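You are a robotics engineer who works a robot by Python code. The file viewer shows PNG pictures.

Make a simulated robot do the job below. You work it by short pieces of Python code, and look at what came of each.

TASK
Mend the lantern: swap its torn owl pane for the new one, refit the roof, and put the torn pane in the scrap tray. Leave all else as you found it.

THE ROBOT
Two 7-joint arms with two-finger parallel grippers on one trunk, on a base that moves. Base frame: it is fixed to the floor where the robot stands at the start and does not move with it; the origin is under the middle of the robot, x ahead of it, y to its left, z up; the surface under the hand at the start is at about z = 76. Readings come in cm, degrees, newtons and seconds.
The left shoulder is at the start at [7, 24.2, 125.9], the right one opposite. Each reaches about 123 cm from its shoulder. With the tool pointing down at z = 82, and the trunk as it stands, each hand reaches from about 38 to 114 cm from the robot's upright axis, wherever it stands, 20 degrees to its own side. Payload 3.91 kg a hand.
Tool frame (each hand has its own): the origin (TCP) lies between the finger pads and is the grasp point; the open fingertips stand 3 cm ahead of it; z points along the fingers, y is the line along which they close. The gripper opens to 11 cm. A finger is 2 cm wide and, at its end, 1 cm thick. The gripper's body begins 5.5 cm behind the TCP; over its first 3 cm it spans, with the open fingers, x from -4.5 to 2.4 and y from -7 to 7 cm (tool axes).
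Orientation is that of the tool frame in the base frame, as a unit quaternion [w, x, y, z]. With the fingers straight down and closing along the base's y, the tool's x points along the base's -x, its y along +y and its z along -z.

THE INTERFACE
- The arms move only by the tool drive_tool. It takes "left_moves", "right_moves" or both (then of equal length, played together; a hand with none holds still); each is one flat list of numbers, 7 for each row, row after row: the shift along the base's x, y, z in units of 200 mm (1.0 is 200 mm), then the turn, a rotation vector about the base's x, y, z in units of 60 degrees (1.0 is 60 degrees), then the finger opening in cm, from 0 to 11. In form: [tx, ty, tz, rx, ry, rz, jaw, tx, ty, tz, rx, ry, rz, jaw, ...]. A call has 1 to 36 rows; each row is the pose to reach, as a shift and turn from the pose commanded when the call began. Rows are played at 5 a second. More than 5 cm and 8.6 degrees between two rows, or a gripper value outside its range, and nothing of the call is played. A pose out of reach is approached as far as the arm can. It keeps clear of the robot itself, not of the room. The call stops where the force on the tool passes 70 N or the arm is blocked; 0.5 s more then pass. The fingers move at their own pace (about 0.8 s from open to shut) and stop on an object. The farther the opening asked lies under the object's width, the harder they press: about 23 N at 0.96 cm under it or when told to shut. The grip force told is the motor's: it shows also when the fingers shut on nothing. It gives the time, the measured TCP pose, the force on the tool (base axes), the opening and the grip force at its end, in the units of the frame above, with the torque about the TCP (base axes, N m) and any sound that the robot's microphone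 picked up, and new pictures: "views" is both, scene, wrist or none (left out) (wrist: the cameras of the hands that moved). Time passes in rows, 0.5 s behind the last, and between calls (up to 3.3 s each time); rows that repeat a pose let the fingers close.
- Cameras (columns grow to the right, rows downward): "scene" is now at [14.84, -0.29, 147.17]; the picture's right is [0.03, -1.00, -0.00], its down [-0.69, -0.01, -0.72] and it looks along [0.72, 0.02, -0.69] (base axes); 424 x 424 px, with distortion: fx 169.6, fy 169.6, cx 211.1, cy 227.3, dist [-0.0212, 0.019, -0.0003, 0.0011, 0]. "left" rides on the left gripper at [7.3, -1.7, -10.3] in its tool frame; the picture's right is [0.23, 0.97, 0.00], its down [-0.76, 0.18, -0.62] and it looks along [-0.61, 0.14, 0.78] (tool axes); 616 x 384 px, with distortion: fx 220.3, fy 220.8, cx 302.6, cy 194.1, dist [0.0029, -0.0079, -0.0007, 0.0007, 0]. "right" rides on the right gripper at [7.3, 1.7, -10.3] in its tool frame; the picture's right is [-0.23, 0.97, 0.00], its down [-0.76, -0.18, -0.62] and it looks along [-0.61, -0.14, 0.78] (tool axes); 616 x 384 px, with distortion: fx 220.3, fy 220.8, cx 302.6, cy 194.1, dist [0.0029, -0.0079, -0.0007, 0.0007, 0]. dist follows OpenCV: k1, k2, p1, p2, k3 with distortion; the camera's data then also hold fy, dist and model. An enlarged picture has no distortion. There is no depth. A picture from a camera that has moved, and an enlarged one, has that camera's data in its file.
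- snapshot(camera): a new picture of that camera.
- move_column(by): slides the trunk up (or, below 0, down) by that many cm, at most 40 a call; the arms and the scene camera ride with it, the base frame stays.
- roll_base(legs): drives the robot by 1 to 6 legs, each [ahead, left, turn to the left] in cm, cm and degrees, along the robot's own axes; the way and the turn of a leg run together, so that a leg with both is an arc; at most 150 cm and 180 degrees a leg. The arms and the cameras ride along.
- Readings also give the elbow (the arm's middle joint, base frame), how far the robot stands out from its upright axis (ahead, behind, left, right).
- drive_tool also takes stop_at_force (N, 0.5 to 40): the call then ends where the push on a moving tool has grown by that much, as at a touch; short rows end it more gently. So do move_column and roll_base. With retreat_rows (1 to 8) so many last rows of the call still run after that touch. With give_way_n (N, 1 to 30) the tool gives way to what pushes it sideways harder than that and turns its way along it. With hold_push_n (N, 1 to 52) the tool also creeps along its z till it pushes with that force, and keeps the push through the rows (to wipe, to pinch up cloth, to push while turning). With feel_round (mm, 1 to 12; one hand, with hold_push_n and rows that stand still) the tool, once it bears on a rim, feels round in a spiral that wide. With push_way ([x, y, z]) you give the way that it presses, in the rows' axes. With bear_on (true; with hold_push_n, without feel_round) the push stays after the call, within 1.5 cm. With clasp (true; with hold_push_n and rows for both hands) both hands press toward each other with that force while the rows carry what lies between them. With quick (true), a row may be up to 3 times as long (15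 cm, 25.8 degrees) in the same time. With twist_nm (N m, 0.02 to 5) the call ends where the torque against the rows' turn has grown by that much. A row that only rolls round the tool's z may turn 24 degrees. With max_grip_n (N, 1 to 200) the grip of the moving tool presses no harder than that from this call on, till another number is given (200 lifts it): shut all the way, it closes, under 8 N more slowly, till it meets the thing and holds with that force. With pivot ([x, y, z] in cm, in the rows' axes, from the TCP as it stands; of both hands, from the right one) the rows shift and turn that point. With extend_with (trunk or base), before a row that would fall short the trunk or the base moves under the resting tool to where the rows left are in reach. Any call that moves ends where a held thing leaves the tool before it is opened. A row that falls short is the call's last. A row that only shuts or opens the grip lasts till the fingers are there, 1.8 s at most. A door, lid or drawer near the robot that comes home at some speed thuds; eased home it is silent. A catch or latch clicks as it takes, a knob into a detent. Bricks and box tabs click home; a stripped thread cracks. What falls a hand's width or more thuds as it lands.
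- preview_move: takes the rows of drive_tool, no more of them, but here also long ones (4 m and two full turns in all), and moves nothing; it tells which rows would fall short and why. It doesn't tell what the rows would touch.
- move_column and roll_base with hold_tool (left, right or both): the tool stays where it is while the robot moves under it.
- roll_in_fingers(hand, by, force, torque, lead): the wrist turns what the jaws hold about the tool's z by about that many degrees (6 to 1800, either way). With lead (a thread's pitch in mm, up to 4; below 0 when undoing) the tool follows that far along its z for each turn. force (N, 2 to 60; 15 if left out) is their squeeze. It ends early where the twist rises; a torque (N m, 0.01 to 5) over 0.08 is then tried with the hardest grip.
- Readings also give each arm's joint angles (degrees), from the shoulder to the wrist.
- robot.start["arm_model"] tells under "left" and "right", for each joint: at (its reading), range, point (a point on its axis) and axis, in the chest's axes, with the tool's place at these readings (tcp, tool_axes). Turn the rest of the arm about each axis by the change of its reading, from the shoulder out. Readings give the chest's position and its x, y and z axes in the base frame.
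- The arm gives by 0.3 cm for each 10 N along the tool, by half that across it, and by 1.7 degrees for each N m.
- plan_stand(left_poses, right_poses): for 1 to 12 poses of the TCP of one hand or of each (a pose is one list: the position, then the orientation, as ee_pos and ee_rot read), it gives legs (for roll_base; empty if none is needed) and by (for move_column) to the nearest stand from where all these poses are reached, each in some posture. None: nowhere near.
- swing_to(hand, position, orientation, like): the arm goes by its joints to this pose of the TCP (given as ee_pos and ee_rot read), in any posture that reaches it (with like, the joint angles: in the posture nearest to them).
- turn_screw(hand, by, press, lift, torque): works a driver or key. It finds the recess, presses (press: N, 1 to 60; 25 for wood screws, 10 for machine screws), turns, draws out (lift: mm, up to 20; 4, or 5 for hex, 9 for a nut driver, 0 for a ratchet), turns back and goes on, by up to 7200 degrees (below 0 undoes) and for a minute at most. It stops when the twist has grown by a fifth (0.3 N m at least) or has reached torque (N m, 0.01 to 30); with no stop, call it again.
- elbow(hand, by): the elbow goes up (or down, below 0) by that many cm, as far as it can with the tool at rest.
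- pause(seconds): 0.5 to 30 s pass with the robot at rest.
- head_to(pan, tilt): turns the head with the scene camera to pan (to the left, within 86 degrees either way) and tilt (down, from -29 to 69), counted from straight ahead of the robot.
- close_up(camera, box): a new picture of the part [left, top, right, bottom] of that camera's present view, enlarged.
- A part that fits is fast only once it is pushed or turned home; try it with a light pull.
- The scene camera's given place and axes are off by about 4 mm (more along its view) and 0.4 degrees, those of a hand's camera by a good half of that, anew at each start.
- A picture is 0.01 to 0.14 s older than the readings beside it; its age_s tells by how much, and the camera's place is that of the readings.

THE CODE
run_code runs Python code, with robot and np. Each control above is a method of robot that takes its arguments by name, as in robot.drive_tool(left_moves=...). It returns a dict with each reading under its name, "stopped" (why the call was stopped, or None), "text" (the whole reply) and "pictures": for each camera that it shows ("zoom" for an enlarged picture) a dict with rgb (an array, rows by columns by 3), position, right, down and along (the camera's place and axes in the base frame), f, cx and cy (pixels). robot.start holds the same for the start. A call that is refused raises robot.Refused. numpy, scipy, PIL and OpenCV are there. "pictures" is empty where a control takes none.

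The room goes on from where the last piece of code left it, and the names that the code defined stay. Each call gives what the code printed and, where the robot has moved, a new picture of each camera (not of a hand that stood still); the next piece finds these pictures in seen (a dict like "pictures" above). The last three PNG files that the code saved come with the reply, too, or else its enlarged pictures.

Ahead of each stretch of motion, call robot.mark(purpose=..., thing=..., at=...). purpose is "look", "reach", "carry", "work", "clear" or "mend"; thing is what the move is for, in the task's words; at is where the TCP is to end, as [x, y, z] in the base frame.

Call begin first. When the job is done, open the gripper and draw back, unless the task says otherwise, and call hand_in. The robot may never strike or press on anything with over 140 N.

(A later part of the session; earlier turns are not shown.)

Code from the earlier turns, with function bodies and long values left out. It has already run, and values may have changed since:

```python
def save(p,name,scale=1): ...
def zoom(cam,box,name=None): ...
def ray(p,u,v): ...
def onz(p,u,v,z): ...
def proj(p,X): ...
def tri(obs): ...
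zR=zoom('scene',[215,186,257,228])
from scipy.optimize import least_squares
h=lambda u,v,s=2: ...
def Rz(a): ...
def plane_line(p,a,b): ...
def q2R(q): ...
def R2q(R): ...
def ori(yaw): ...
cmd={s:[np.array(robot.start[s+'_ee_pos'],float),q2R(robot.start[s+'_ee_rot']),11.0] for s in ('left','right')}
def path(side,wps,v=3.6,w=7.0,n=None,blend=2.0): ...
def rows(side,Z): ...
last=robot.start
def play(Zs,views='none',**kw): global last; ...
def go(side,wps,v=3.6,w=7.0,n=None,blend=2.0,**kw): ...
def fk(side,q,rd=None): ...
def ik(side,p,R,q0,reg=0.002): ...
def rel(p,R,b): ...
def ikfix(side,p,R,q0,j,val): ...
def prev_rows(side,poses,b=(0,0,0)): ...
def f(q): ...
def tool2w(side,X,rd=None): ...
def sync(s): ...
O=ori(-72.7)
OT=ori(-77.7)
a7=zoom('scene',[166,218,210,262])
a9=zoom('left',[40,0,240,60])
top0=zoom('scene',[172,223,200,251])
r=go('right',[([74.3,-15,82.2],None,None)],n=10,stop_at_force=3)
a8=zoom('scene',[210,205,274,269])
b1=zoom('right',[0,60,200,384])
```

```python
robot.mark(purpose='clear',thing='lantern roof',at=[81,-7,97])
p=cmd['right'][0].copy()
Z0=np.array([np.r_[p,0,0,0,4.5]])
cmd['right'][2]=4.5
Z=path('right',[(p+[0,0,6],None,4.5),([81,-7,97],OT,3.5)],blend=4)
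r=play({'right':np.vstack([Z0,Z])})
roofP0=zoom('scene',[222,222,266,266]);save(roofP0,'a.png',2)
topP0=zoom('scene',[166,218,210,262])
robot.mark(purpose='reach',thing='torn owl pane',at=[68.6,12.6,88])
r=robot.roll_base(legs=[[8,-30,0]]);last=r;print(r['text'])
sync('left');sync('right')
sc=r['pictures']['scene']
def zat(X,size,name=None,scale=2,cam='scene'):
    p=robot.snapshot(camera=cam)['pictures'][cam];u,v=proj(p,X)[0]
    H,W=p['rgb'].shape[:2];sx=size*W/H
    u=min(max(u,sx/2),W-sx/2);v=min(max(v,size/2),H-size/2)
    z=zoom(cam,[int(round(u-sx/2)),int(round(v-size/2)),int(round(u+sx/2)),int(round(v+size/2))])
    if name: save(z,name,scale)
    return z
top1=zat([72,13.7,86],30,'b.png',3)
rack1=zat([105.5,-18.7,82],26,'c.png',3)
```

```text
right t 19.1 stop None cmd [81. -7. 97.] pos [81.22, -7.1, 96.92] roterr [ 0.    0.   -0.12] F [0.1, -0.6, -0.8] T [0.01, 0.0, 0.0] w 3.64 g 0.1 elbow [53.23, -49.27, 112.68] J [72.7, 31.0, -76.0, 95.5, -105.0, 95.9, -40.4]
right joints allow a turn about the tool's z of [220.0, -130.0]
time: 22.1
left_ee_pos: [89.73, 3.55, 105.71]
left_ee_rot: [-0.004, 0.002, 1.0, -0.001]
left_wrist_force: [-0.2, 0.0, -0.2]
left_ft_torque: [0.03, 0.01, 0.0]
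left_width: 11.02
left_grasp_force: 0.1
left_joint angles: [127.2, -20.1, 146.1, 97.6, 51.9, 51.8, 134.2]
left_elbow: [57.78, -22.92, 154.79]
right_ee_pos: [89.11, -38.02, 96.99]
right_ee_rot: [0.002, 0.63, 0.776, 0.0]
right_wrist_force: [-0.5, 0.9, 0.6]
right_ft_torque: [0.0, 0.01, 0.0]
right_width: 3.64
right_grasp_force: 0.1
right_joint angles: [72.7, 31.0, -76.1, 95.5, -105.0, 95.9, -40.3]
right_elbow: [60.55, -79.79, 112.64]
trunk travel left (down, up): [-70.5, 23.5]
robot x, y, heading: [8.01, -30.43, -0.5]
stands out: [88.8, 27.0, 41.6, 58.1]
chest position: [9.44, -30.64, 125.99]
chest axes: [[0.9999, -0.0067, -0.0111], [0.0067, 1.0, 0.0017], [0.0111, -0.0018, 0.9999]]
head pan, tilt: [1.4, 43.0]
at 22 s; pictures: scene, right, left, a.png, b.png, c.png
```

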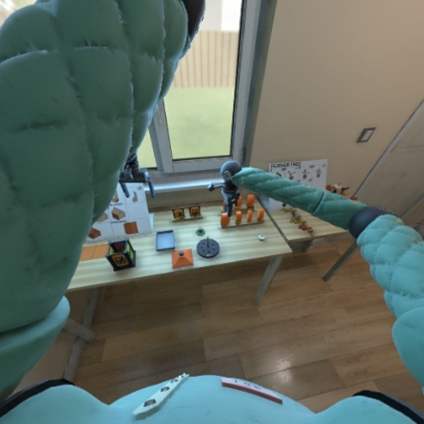

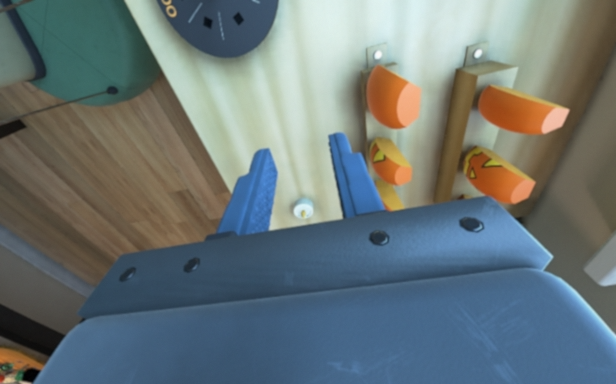

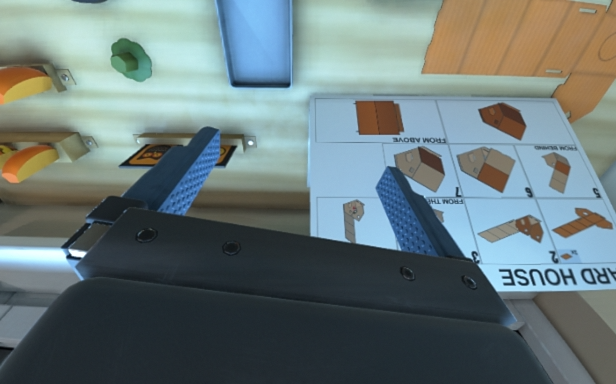

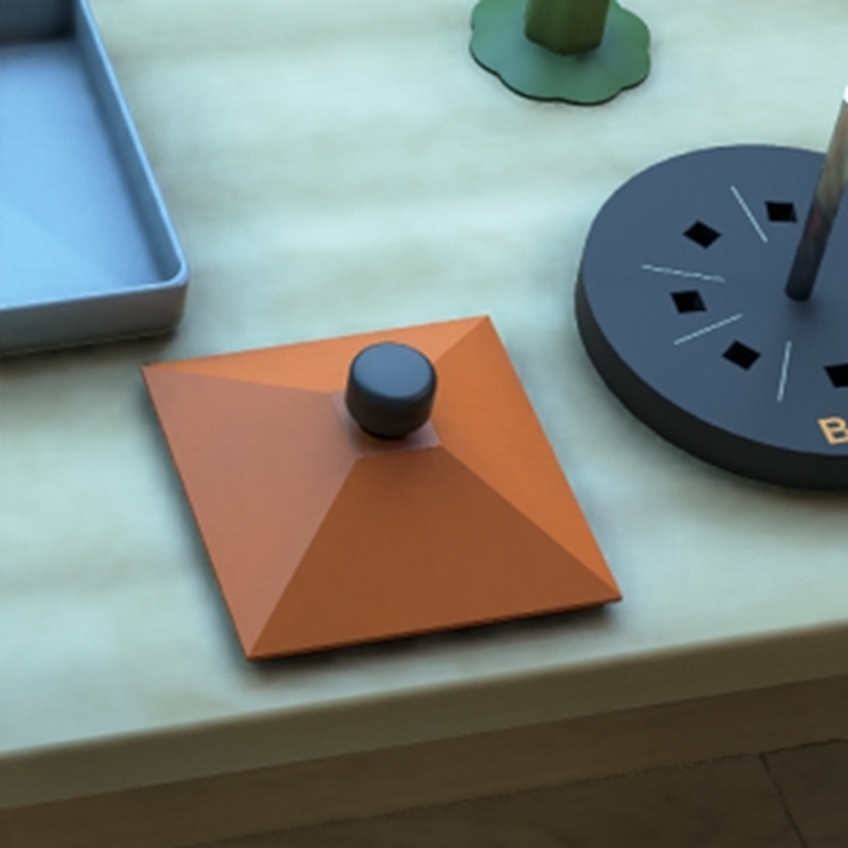

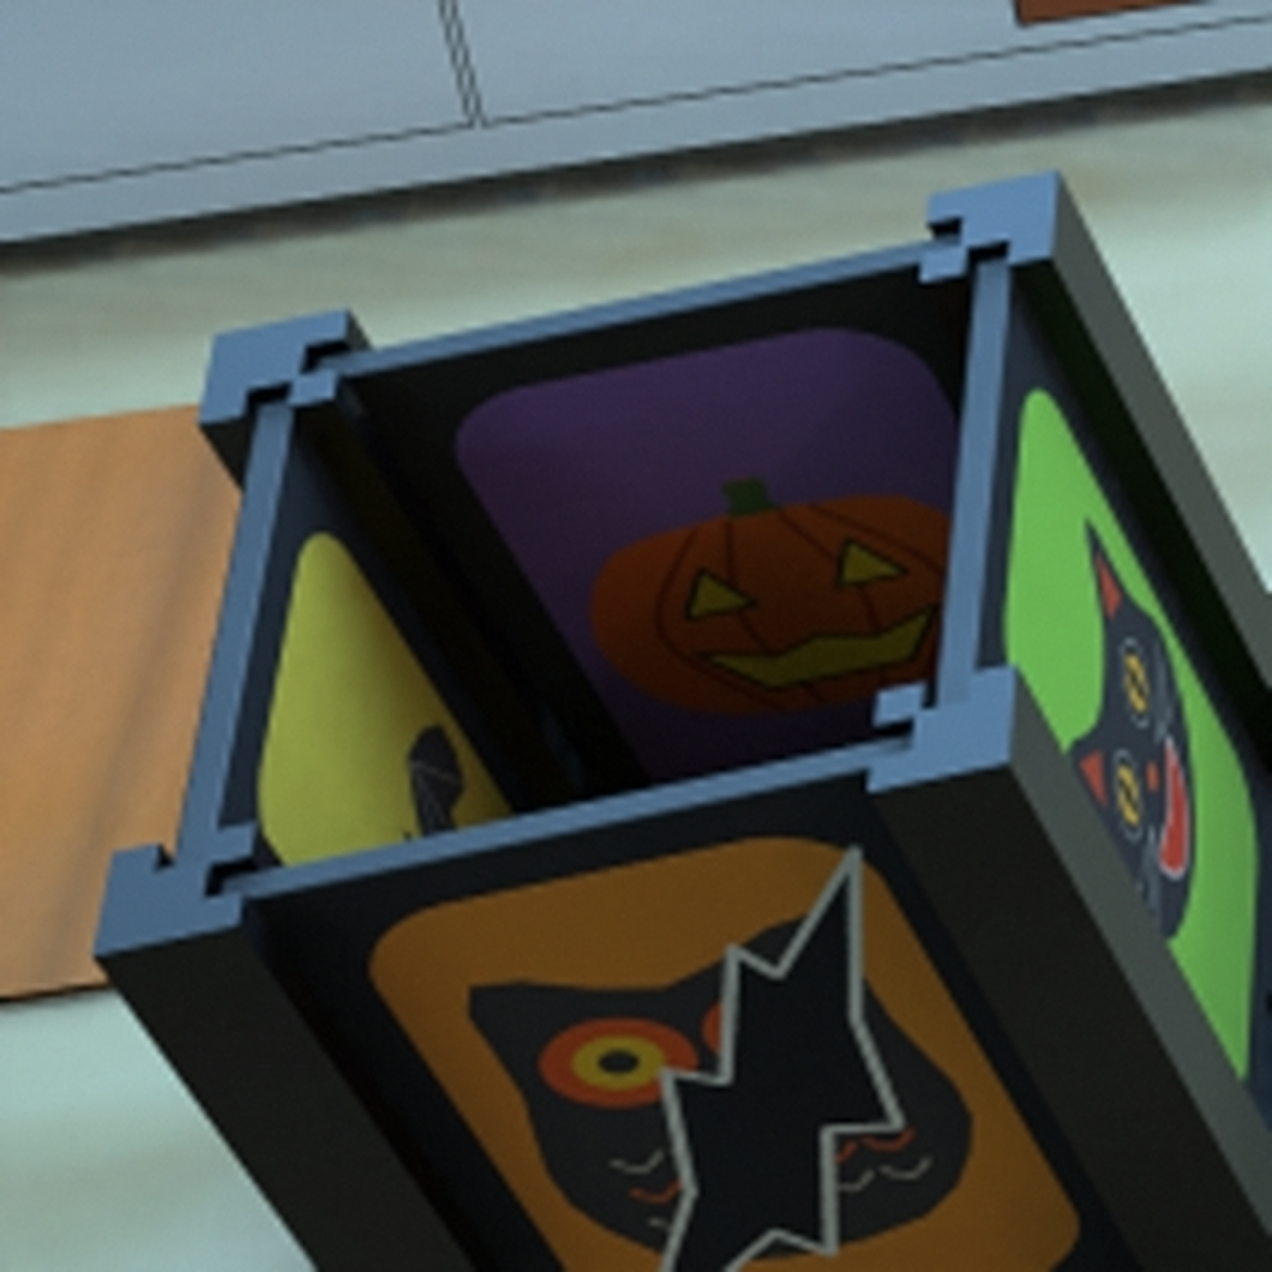

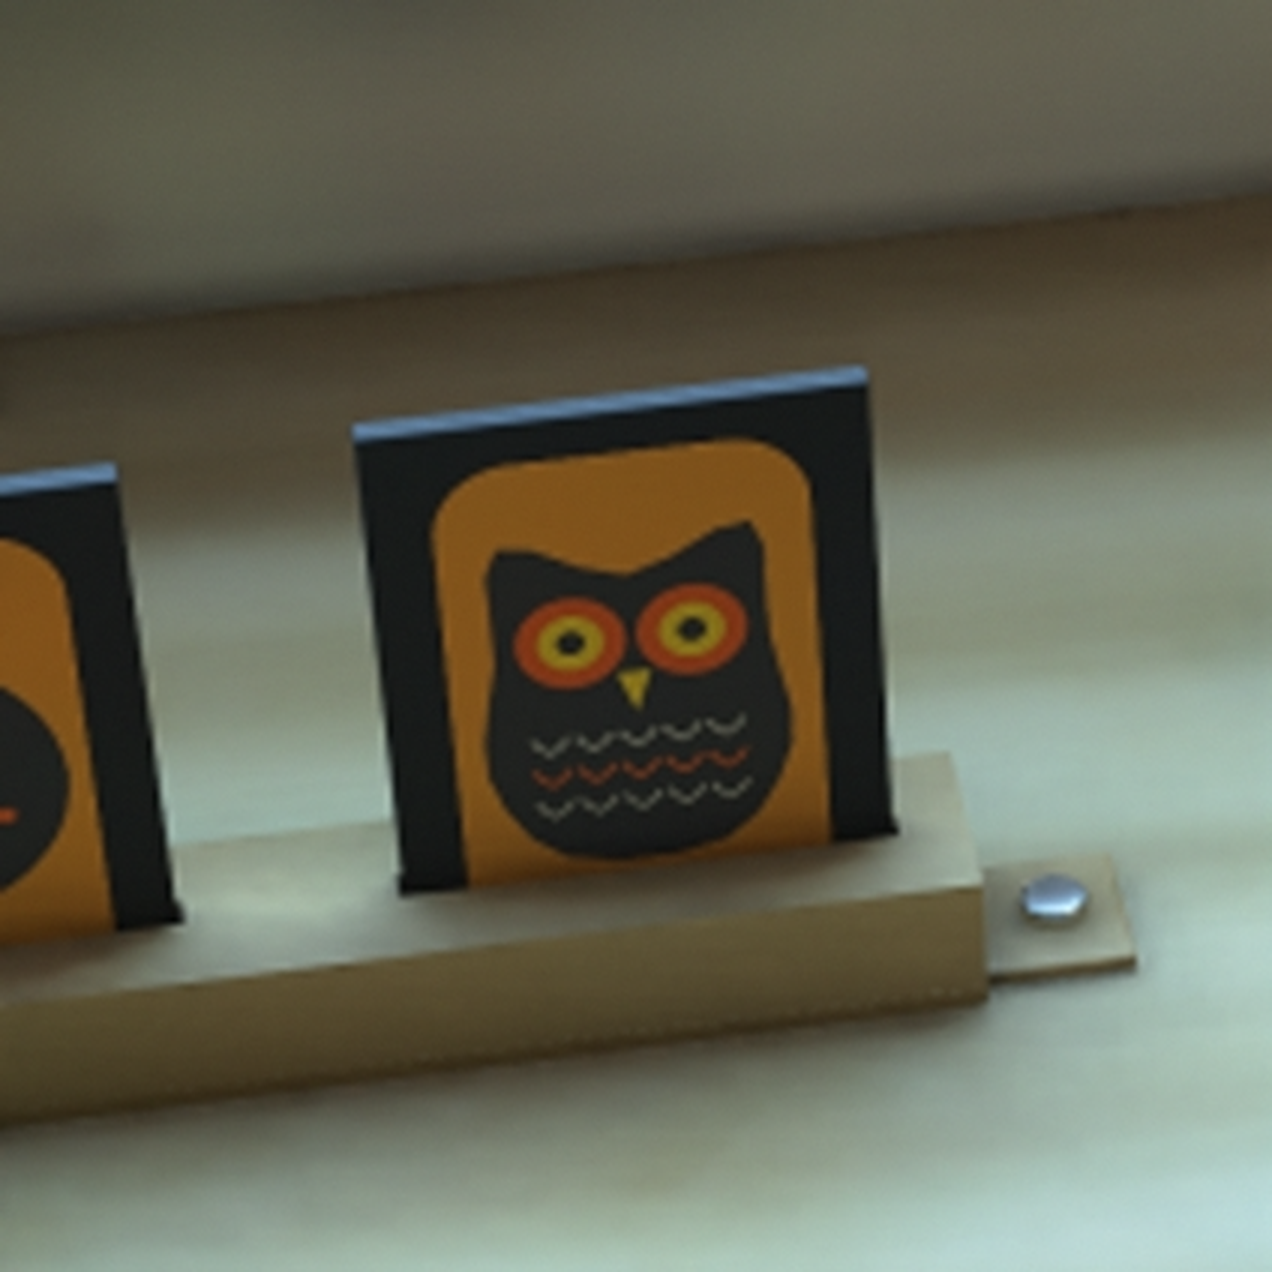

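```python
c0=dict(BL=(173,353),BR=(965,200),FR=(1137,763),FL=(289,941))
c1=dict(BL=(216,335),BR=(1058,171),FR=(1008,762),FL=(96,958))
sg=dict(BL=(1,1),BR=(1,-1),FR=(-1,-1),FL=(-1,1))
for k in c0: print(k,tri([(top0,*h(*c0[k],3)),(top1,*h(*c1[k],3))]))
def fitsq(p,c,z,s=3):
    def f(q):
        return np.concatenate([proj(p,Rz(q[2])@np.array([sg[k][0]*q[3],sg[k][1]*q[3],0])+[q[0],q[1],z])[0]-h(*c[k],s) for k in c])
    r=least_squares(f,[72,13.7,17,4.4]);return r.x,np.abs(r.fun).max()
for z in (87.2,87.4,87.6): print(z,fitsq(top0,c0,z),fitsq(top1,c1,z))
q,_=fitsq(top0,c0,87.4)
loc=lambda X,q=q:Rz(-q[2])@(np.array(X)-[q[0],q[1],0])
for n,uv in dict(Lb=(371,857),Lf=(380,885),Rb=(1022,720),Rf=(1031,747),Llip=(421,912),Rlip=(1004,790),sLo=(227,406),sLi=(265,398),sRi=(903,274),sRo=(941,267)).items(): print(n,loc(onz(top0,*h(*uv,3),87.4)))
print('owl TL',tri([(zR,*h(481,275)),(rack1,*h(354,433,3))]),'TR',tri([(zR,*h(689,254)),(rack1,*h(866,375,3))]))
print('owl BL',tri([(zR,*h(455,476)),(rack1,*h(399,897,3))]),'BR',tri([(zR,*h(658,452)),(rack1,*h(900,833,3))]))
SL=np.array([71.96,13.68,0])+Rz(17.3)@[-3.6,0,0];print(SL)
ZL=path('left',[([82,9.5,101],ori(-28),8),([SL[0],SL[1],93],O,3.0)],blend=6)
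ZR=path('right',[([105.5,-18.7,92.5],ori(-78.5),3.0)],n=len(ZL))
print(len(ZL),robot.preview_move(left_moves=rows('left',ZL),right_moves=rows('right',ZR))['text'])
```

```text
BL (array([74.99, 19.35, 87.23]), [0.03338737355507162, 0.03338737355503954])
BR (array([77.66, 10.79, 87.22]), [0.031613821483835305, 0.03161382148386612])
FR (array([69.14,  8.11, 87.21]), [0.038862087285524156, 0.03886208728553587])
FL (array([66.44, 16.64, 87.23]), [0.02404676242425005, 0.024046762424271055])
87.2 (array([72.04, 13.71, 17.45,  4.48]), np.float64(0.4424861718474986)) (array([72.11, 13.77, 17.52,  4.48]), np.float64(0.469011140516983))
87.4 (array([71.85, 13.67, 17.45,  4.46]), np.float64(0.44248609427203434)) (array([71.95, 13.62, 17.52,  4.47]), np.float64(0.4690111442507714))
87.6 (array([71.66, 13.62, 17.45,  4.45]), np.float64(0.4424862168524797)) (array([71.79, 13.47, 17.52,  4.45]), np.float64(0.46901113282882534))
Lb [-3.54  3.47 87.4 ]
Lf [-3.95  3.44 87.4 ]
Rb [-3.53 -3.43 87.4 ]
Rf [-3.94 -3.44 87.4 ]
Llip [-4.44  3.09 87.4 ]
Rlip [-4.45 -3.04 87.4 ]
sLo [ 3.48  4.01 87.4 ]
sLi [ 3.49  3.59 87.4 ]
sRi [ 3.46 -3.55 87.4 ]
sRo [ 3.46 -3.98 87.4 ]
owl TL (array([105.54, -15.45,  85.54]), [0.015934685334582952, 0.01593468533458822]) TR (array([106.86, -22.16,  85.56]), [0.04337011422964192, 0.043370114229631974])
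owl BL (array([105.17, -15.4 ,  77.84]), [0.0023169020054730413, 0.0023169020054841323]) BR (array([106.7 , -22.28,  77.8 ]), [0.01977946310821289, 0.019779463108234748])
[68.52 12.61  0.  ]
13 every row is in reach
at 22 s; pictures: scene
```

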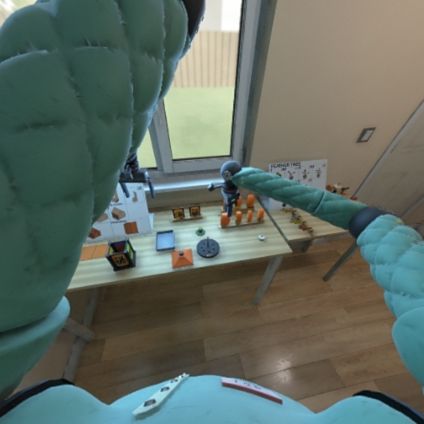

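```python
O=ori(-72.55)
SL=np.array([71.98,13.69,0])+Rz(17.45)@[-3.77,0,0];print(SL)
robot.mark(purpose='reach',thing='torn owl pane',at=[SL[0],SL[1],88])
ZL=path('left',[([82,9.5,101],ori(-28),8),([SL[0],SL[1],92.5],O,3.0)],blend=6,n=14)
ZR=path('right',[([100,-24,96],None,None),([105.9,-18.7,91.3],ori(-78.5),3.0)],n=len(ZL),blend=6)
r=play({'left':ZL,'right':ZR})
lh=zoom('left',[130,0,490,225]);save(lh,'a.png',2)
rh=zoom('right',[180,40,436,200]);save(rh,'b.png',2)
s5=zat([70,13,88],40,'c.png',2)
HOV=dict(last)
```

```text
[68.38 12.56  0.  ]
left t 26.1 stop None cmd [68.38 12.56 92.5 ] pos [68.34, 12.64, 92.74] roterr [-0.25  0.04  0.05] F [0.2, 0.0, -0.6] T [0.0, -0.01, 0.0] w 3.08 g 0.2 elbow [60.97, -15.86, 153.23] J [124.1, -12.0, 147.0, 122.2, 77.8, 34.5, 21.8]
right t 26.1 stop None cmd [105.9 -18.7  91.3] pos [105.89, -18.43, 91.25] roterr [ 0.16  0.02 -0.22] F [-0.3, 0.3, 0.3] T [-0.01, -0.02, -0.02] w 3.07 g 0.1 elbow [67.65, -52.0, 113.48] J [76.1, 0.7, -78.7, 48.3, -108.1, 88.3, -55.2]
left joints allow a turn about the tool's z of [190.0, -140.0]
right joints allow a turn about the tool's z of [230.0, -110.0]
at 26 s; pictures: scene, right, left, a.png, b.png, c.png
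```

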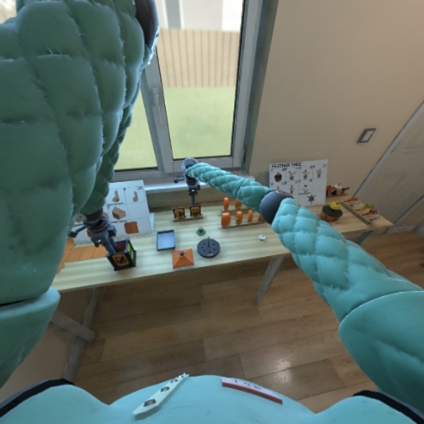

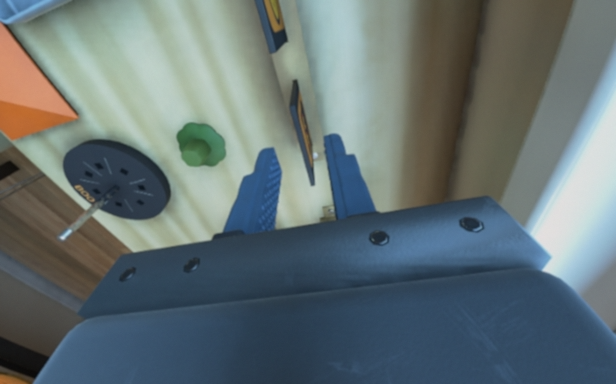

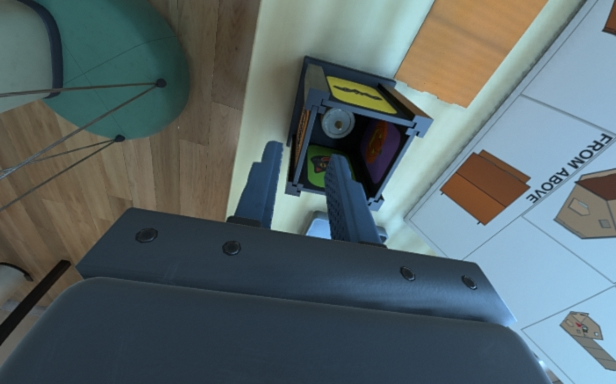

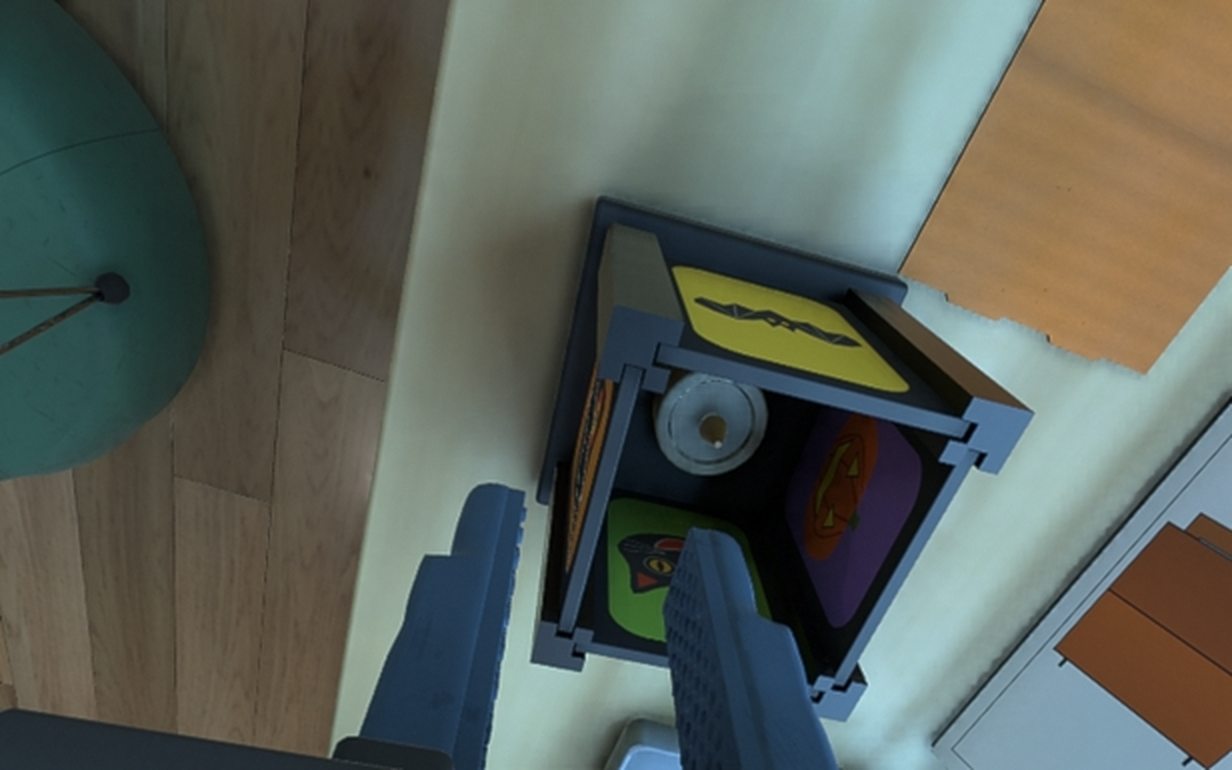

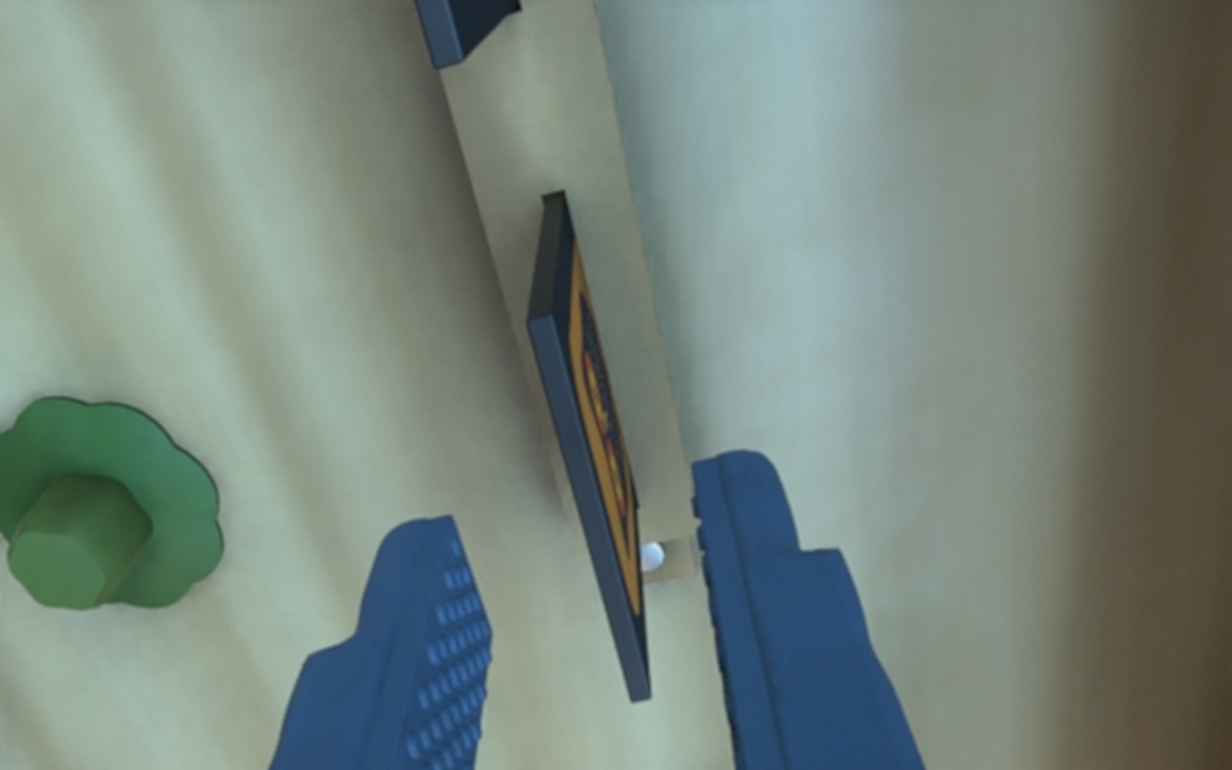

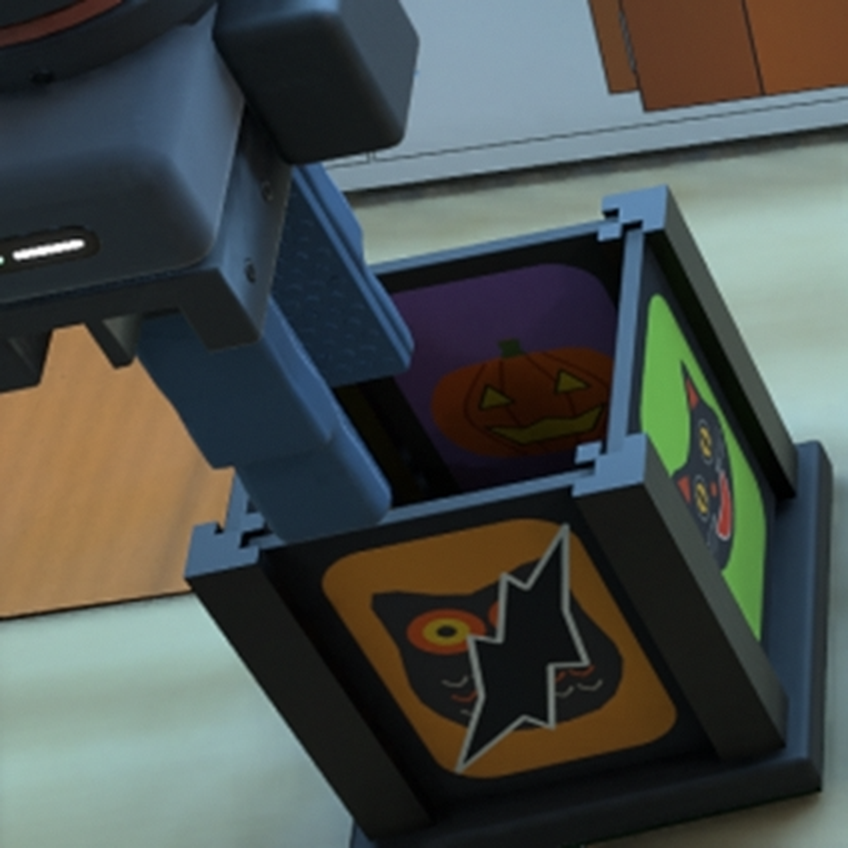

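```python
def w2tool(side,X,rd=None):
    rd=rd or last;return q2R(rd[side+'_ee_rot']).inv().apply(np.array(X)-rd[side+'_ee_pos'])
def toolcam(side,p,rd=None):
    rd=rd or last;Ri=q2R(rd[side+'_ee_rot']).inv();c=dict(p)
    c['position']=w2tool(side,p['position'],rd)
    for k in('right','down','along'):c[k]=Ri.apply(np.array(p[k]))
    return c
cl=dict(FL=(614,305),BL=(1033,413),BR=(845,721),FR=(531,661))
def fitsq2(p,c,a=4.48,s=2,x0=[72,13.7,17,87.3]):
    def f(q):
        return np.concatenate([proj(p,Rz(q[2])@np.array([sg[k][0]*a,sg[k][1]*a,0])+[q[0],q[1],q[3]])[0]-h(*c[k],s) for k in c])
    r=least_squares(f,x0);return r.x,np.abs(r.fun).max()
ql,e=fitsq2(lh,cl);print(ql,e)
A=onz(lh,*h(634,368),ql[3]-.1);B=onz(lh,*h(565,630),ql[3]-.1);print(A,B,(A+B)/2,np.linalg.norm(A-B),np.degrees(np.arctan2(B[0]-A[0],A[1]-B[1])))
TP=(A+B)/2
tl=toolcam('left',lh);print('left tips',onz(tl,*h(524,491),3),onz(tl,*h(692,529),3),tl['position'])
tr=toolcam('right',rh);print('right tips',onz(tr,*h(452,516),3),onz(tr,*h(693,463),3),tr['position'])
print('TL',tri([(rh,*h(540,318)),(rack1,*h(354,433,3))]),'TR',tri([(rh,*h(641,700)),(rack1,*h(866,375,3))]))
print('slot',tri([(rh,*h(542,196)),(rack1,*h(399,897,3))]))
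for z in (85.6,85.8,86,86.2):
    A=onz(rh,*h(540,318),z);B=onz(rh,*h(641,700),z);print(z,(A+B)/2,np.linalg.norm(A-B),np.degrees(np.arctan2(B[0]-A[0],A[1]-B[1])),'thick',np.linalg.norm(onz(rh,*h(527,320),z)-onz(rh,*h(553,315),z)))
print(onz(rh,*h(554,196),78.2))
```

```text
[72.11 13.35 17.35 87.52] 0.5323827255820675
[67.47 15.47 87.42] [69.48  9.06 87.42] [68.47 12.26 87.42] 6.7239820149753795 17.37056265540492
left tips [ 0.96 -1.69  3.  ] [0.92 1.68 3.  ] [  7.37  -1.83 -10.19]
right tips [ 1.16 -1.7   3.  ] [1.17 1.65 3.  ] [  7.21   1.69 -10.24]
TL (array([105.19, -15.62,  85.88]), [0.1156896835634707, 0.11568968356346987]) TR (array([106.57, -22.31,  85.98]), [0.16892544202697232, 0.168925442026969])
slot (array([104.93, -15.57,  78.1 ]), [0.12796182882529022, 0.12796182882530283])
85.6 [105.94 -19.3   85.6 ] 7.10753655344003 11.727448681162759 thick 0.3876854908666818
85.8 [105.94 -19.2   85.8 ] 7.018189770870073 11.727448681162732 thick 0.3828120088947512
86 [105.94 -19.09  86.  ] 6.92884298830012 11.727448681162816 thick 0.37793852692283486
86.2 [105.95 -18.99  86.2 ] 6.8394962057301605 11.727448681162794 thick 0.37306504495090453
[105.22 -15.68  78.2 ]
at 26 s; pictures: none, as the robot has not moved
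```

```python
sync('left')
robot.mark(purpose='reach',thing='torn owl pane',at=[68.43,12.42,88.6])
r=go('left',[([68.43,12.42,88.6],ori(-72.6),2.0)],v=1.5,stop_at_force=6)
if not r['stopped']:
    r=go('left',[(None,None,0)],n=1,max_grip_n=16)
GL=dict(last)
lg=zoom('left',[130,0,490,225]);save(lg,'a.png',2)
s6=zat([70,13,85],48,'b.png',2)
```

```text
left t 28.6 stop None cmd [68.43 12.42 88.6 ] pos [68.51, 12.48, 88.58] roterr [ 0.09 -0.07  0.17] F [-0.3, -0.6, 0.0] T [-0.02, 0.03, -0.01] w 1.99 g 0.0 elbow [62.57, -16.4, 149.42] J [119.2, -12.7, 146.9, 120.7, 84.6, 34.6, 17.7]
left joints allow a turn about the tool's z of [190.0, -150.0]
left t 30.3 stop None cmd [68.43 12.42 88.6 ] pos [68.44, 12.42, 88.67] roterr [ 0.07  0.09 -0.09] F [-1.5, -1.1, 0.7] T [-0.02, 0.05, 0.04] w 0.32 g 14.2 elbow [63.08, -16.18, 149.03] J [119.2, -12.8, 146.9, 120.7, 84.4, 34.7, 17.6]
left_mean force [-1.05, -0.23, 0.22]
right_mean force [-0.04, -0.09, 0.14]
left joints allow a turn about the tool's z of [190.0, -150.0]
at 30 s; pictures: scene, left, a.png, b.png
```

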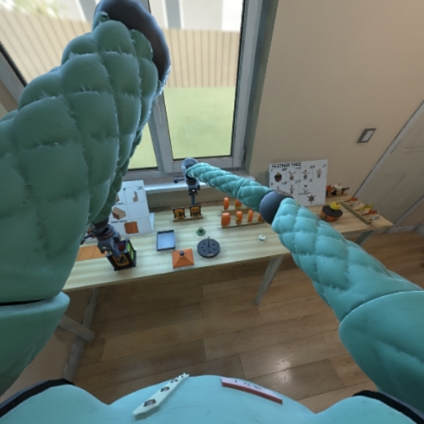

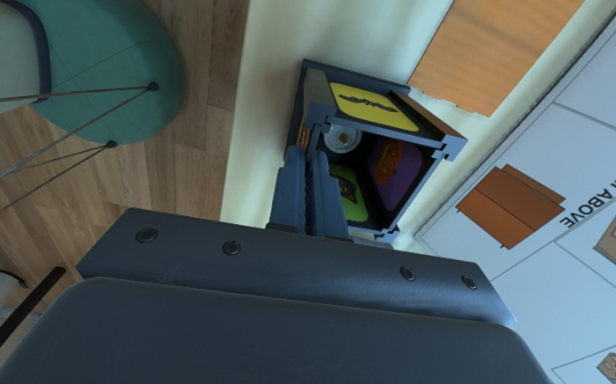

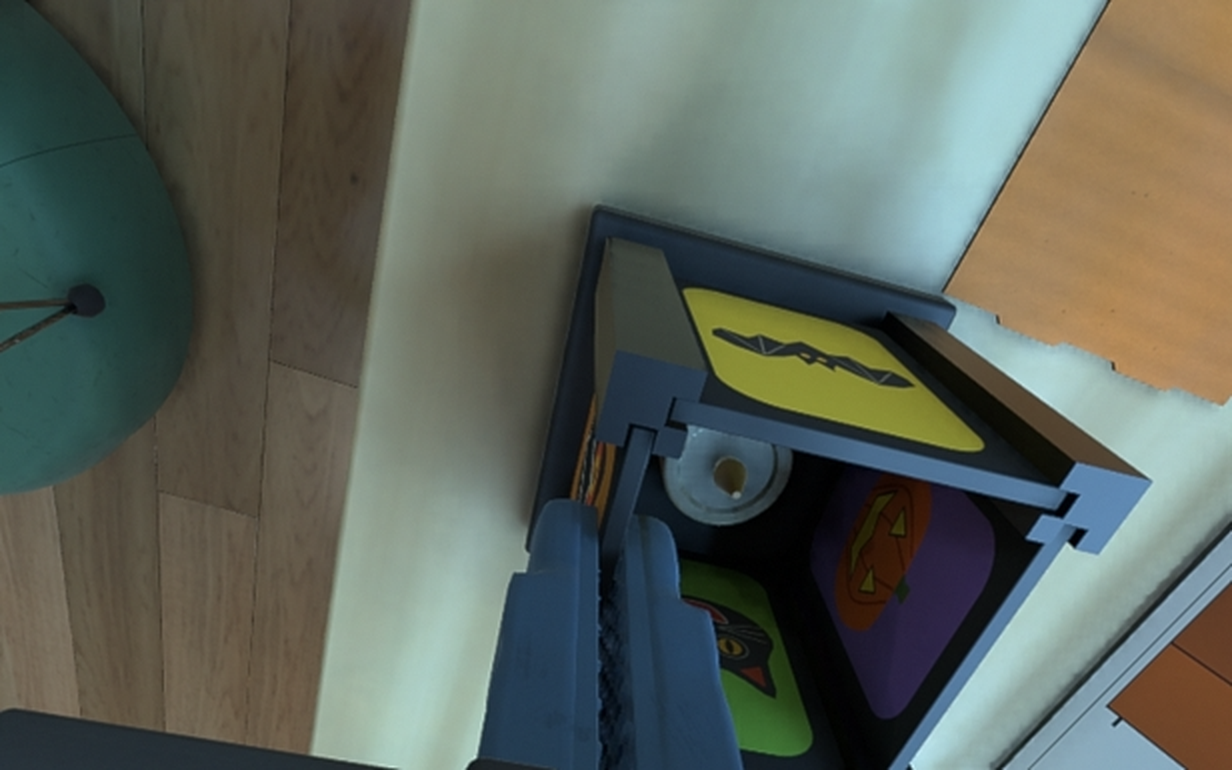

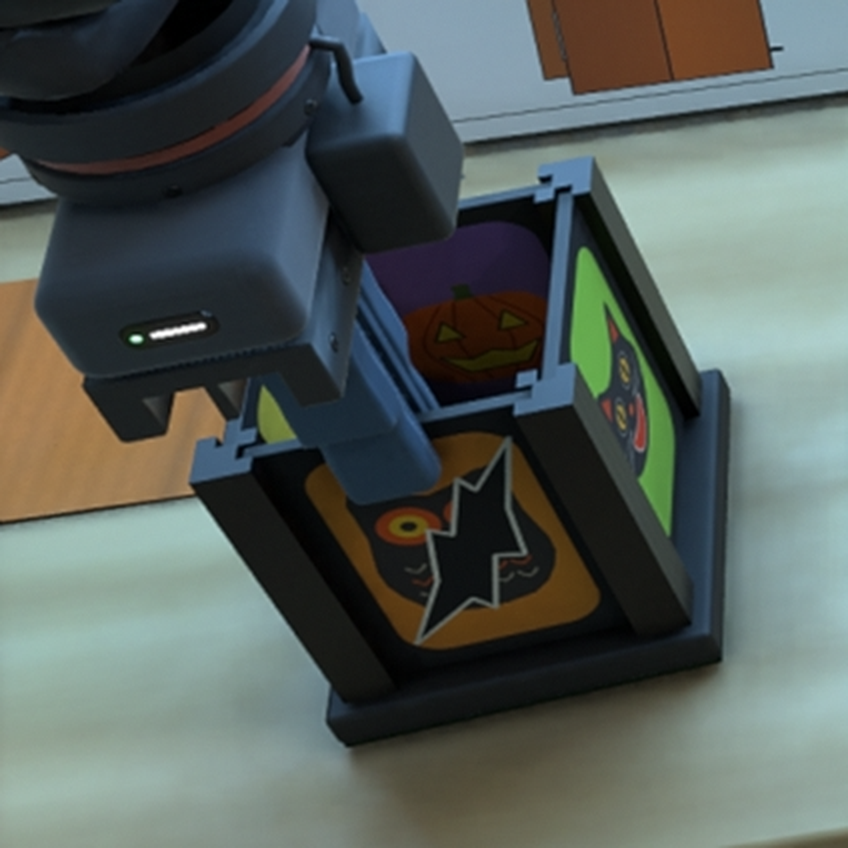

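```python
p=cmd['left'][0].copy()
Z=path('left',[(p+[-0.03,0,11.3],None,None)],v=1.0)
t=robot.preview_move(left_moves=rows('left',Z))['text'];print(t)
if t.startswith('every'):
    robot.mark(purpose='work',thing='torn owl pane',at=list(map(float,Z[-1,:3])))
    r=play({'left':Z},stop_at_force=8)
    lu=zoom('left',[130,0,490,225]);save(lu,'a.png',2)
    s7=zat([70,13,87],56,'b.png',2)
    UP=dict(last)
```

```text
every row is in reach
left t 35.4 stop None cmd [68.4  12.42 99.9 ] pos [68.36, 12.39, 99.7] roterr [ 0.07  0.09 -0.09] F [0.3, 0.0, -0.3] T [-0.01, 0.03, -0.02] w 0.32 g 14.5 elbow [57.82, -21.4, 155.55] J [127.6, -18.4, 141.1, 124.0, 73.5, 42.5, 25.9]
left joints allow a turn about the tool's z of [200.0, 0.0]
at 35 s; pictures: scene, left, a.png, b.png
```

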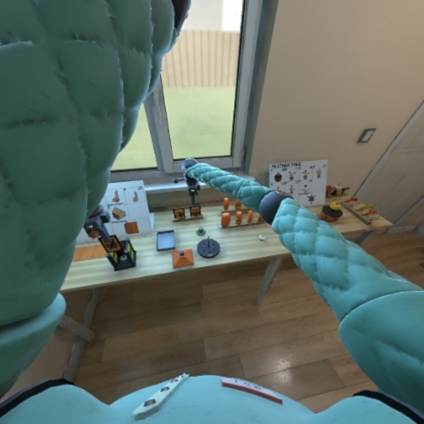

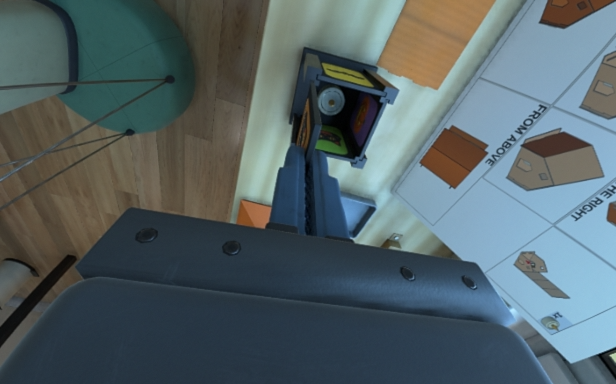

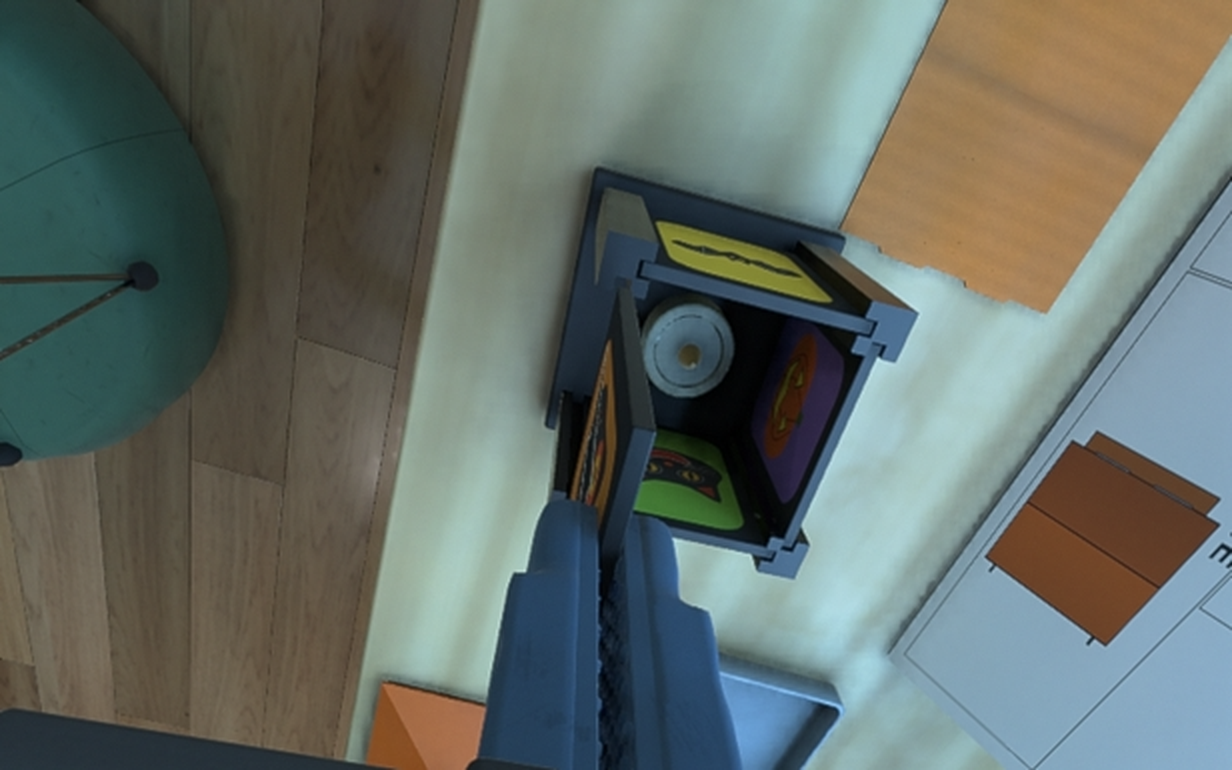

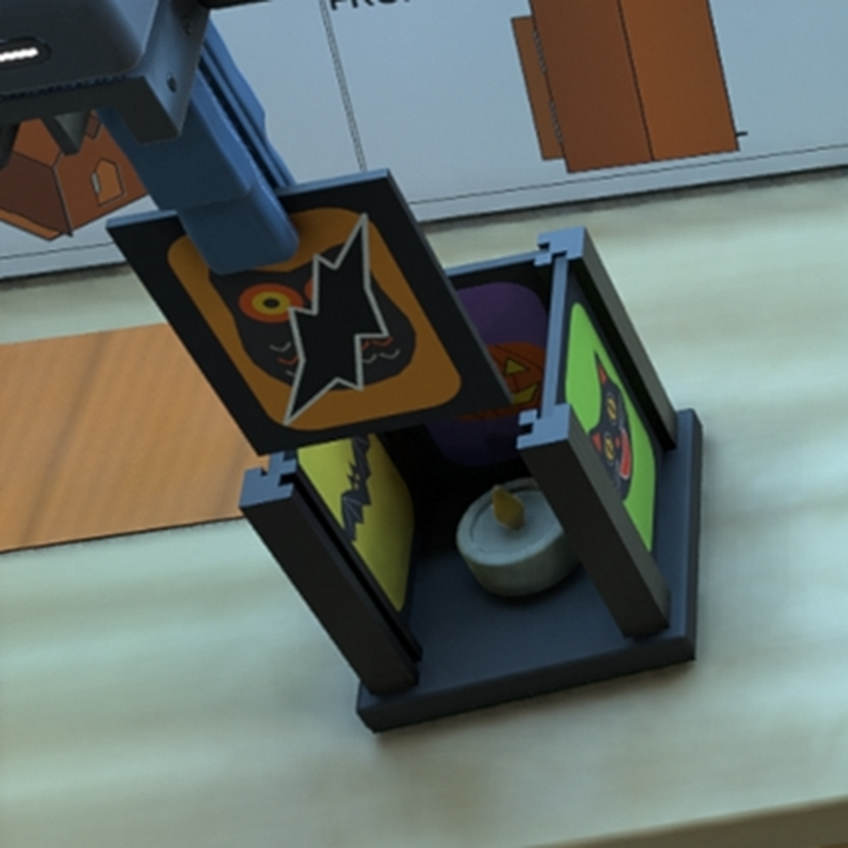

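```python
ref=zat([68.4,12.5,88],24,'a.png',3)
sync('right');sync('left')
robot.mark(purpose='carry',thing='torn owl pane',at=[68,36,101])
r=go('left',[([68,36,101],None,None)],v=3.6)
robot.mark(purpose='reach',thing='new owl pane',at=[105.93,-19.0,86.5])
sync('right')
r=go('right',[([105.93,-19.0,86.5],ori(-78.1),2.0)],v=1.6,stop_at_force=6)
if not r['stopped']:
    r=go('right',[(None,None,0)],n=1,max_grip_n=16)
GR=dict(last)
rg=zoom('right',[180,40,436,200]);save(rg,'b.png',2)
s8=zat([105.9,-19,83],28,'c.png',2)
```

```text
left t 38.4 stop None cmd [ 68.  36. 101.] pos [68.05, 36.01, 101.07] roterr [-0. -0.  0.] F [-0.2, -0.1, -0.2] T [0.01, 0.02, -0.02] w 0.32 g 14.5 elbow [61.94, -2.09, 153.29] J [122.8, 1.4, 127.8, 108.9, 63.3, 47.4, 19.2]
left joints allow a turn about the tool's z of [230.0, -160.0]
right t 41.5 stop None cmd [105.93 -19.    86.5 ] pos [106.02, -19.25, 86.51] roterr [-0.11  0.23  0.03] F [0.1, -0.1, 0.4] T [0.0, 0.02, 0.0] w 1.95 g 0.0 elbow [67.2, -51.72, 111.6] J [73.8, 0.5, -79.9, 46.2, -108.7, 85.4, -57.3]
right joints allow a turn about the tool's z of [240.0, -110.0]
right t 42.6 stop None cmd [105.93 -19.    86.5 ] pos [106.0, -19.24, 86.49] roterr [-0.41  0.04  0.28] F [1.9, 0.6, -0.1] T [0.0, -0.1, 0.0] w 0.3 g 22.8 elbow [67.2, -51.72, 111.6] J [73.9, 0.6, -80.1, 46.4, -108.8, 85.4, -57.5]
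left_mean force [-0.23, 0.04, -0.09]
right_mean force [0.2, -0.16, 0.24]
right joints allow a turn about the tool's z of [240.0, -110.0]
at 43 s; pictures: scene, right, left, a.png, b.png, c.png
```

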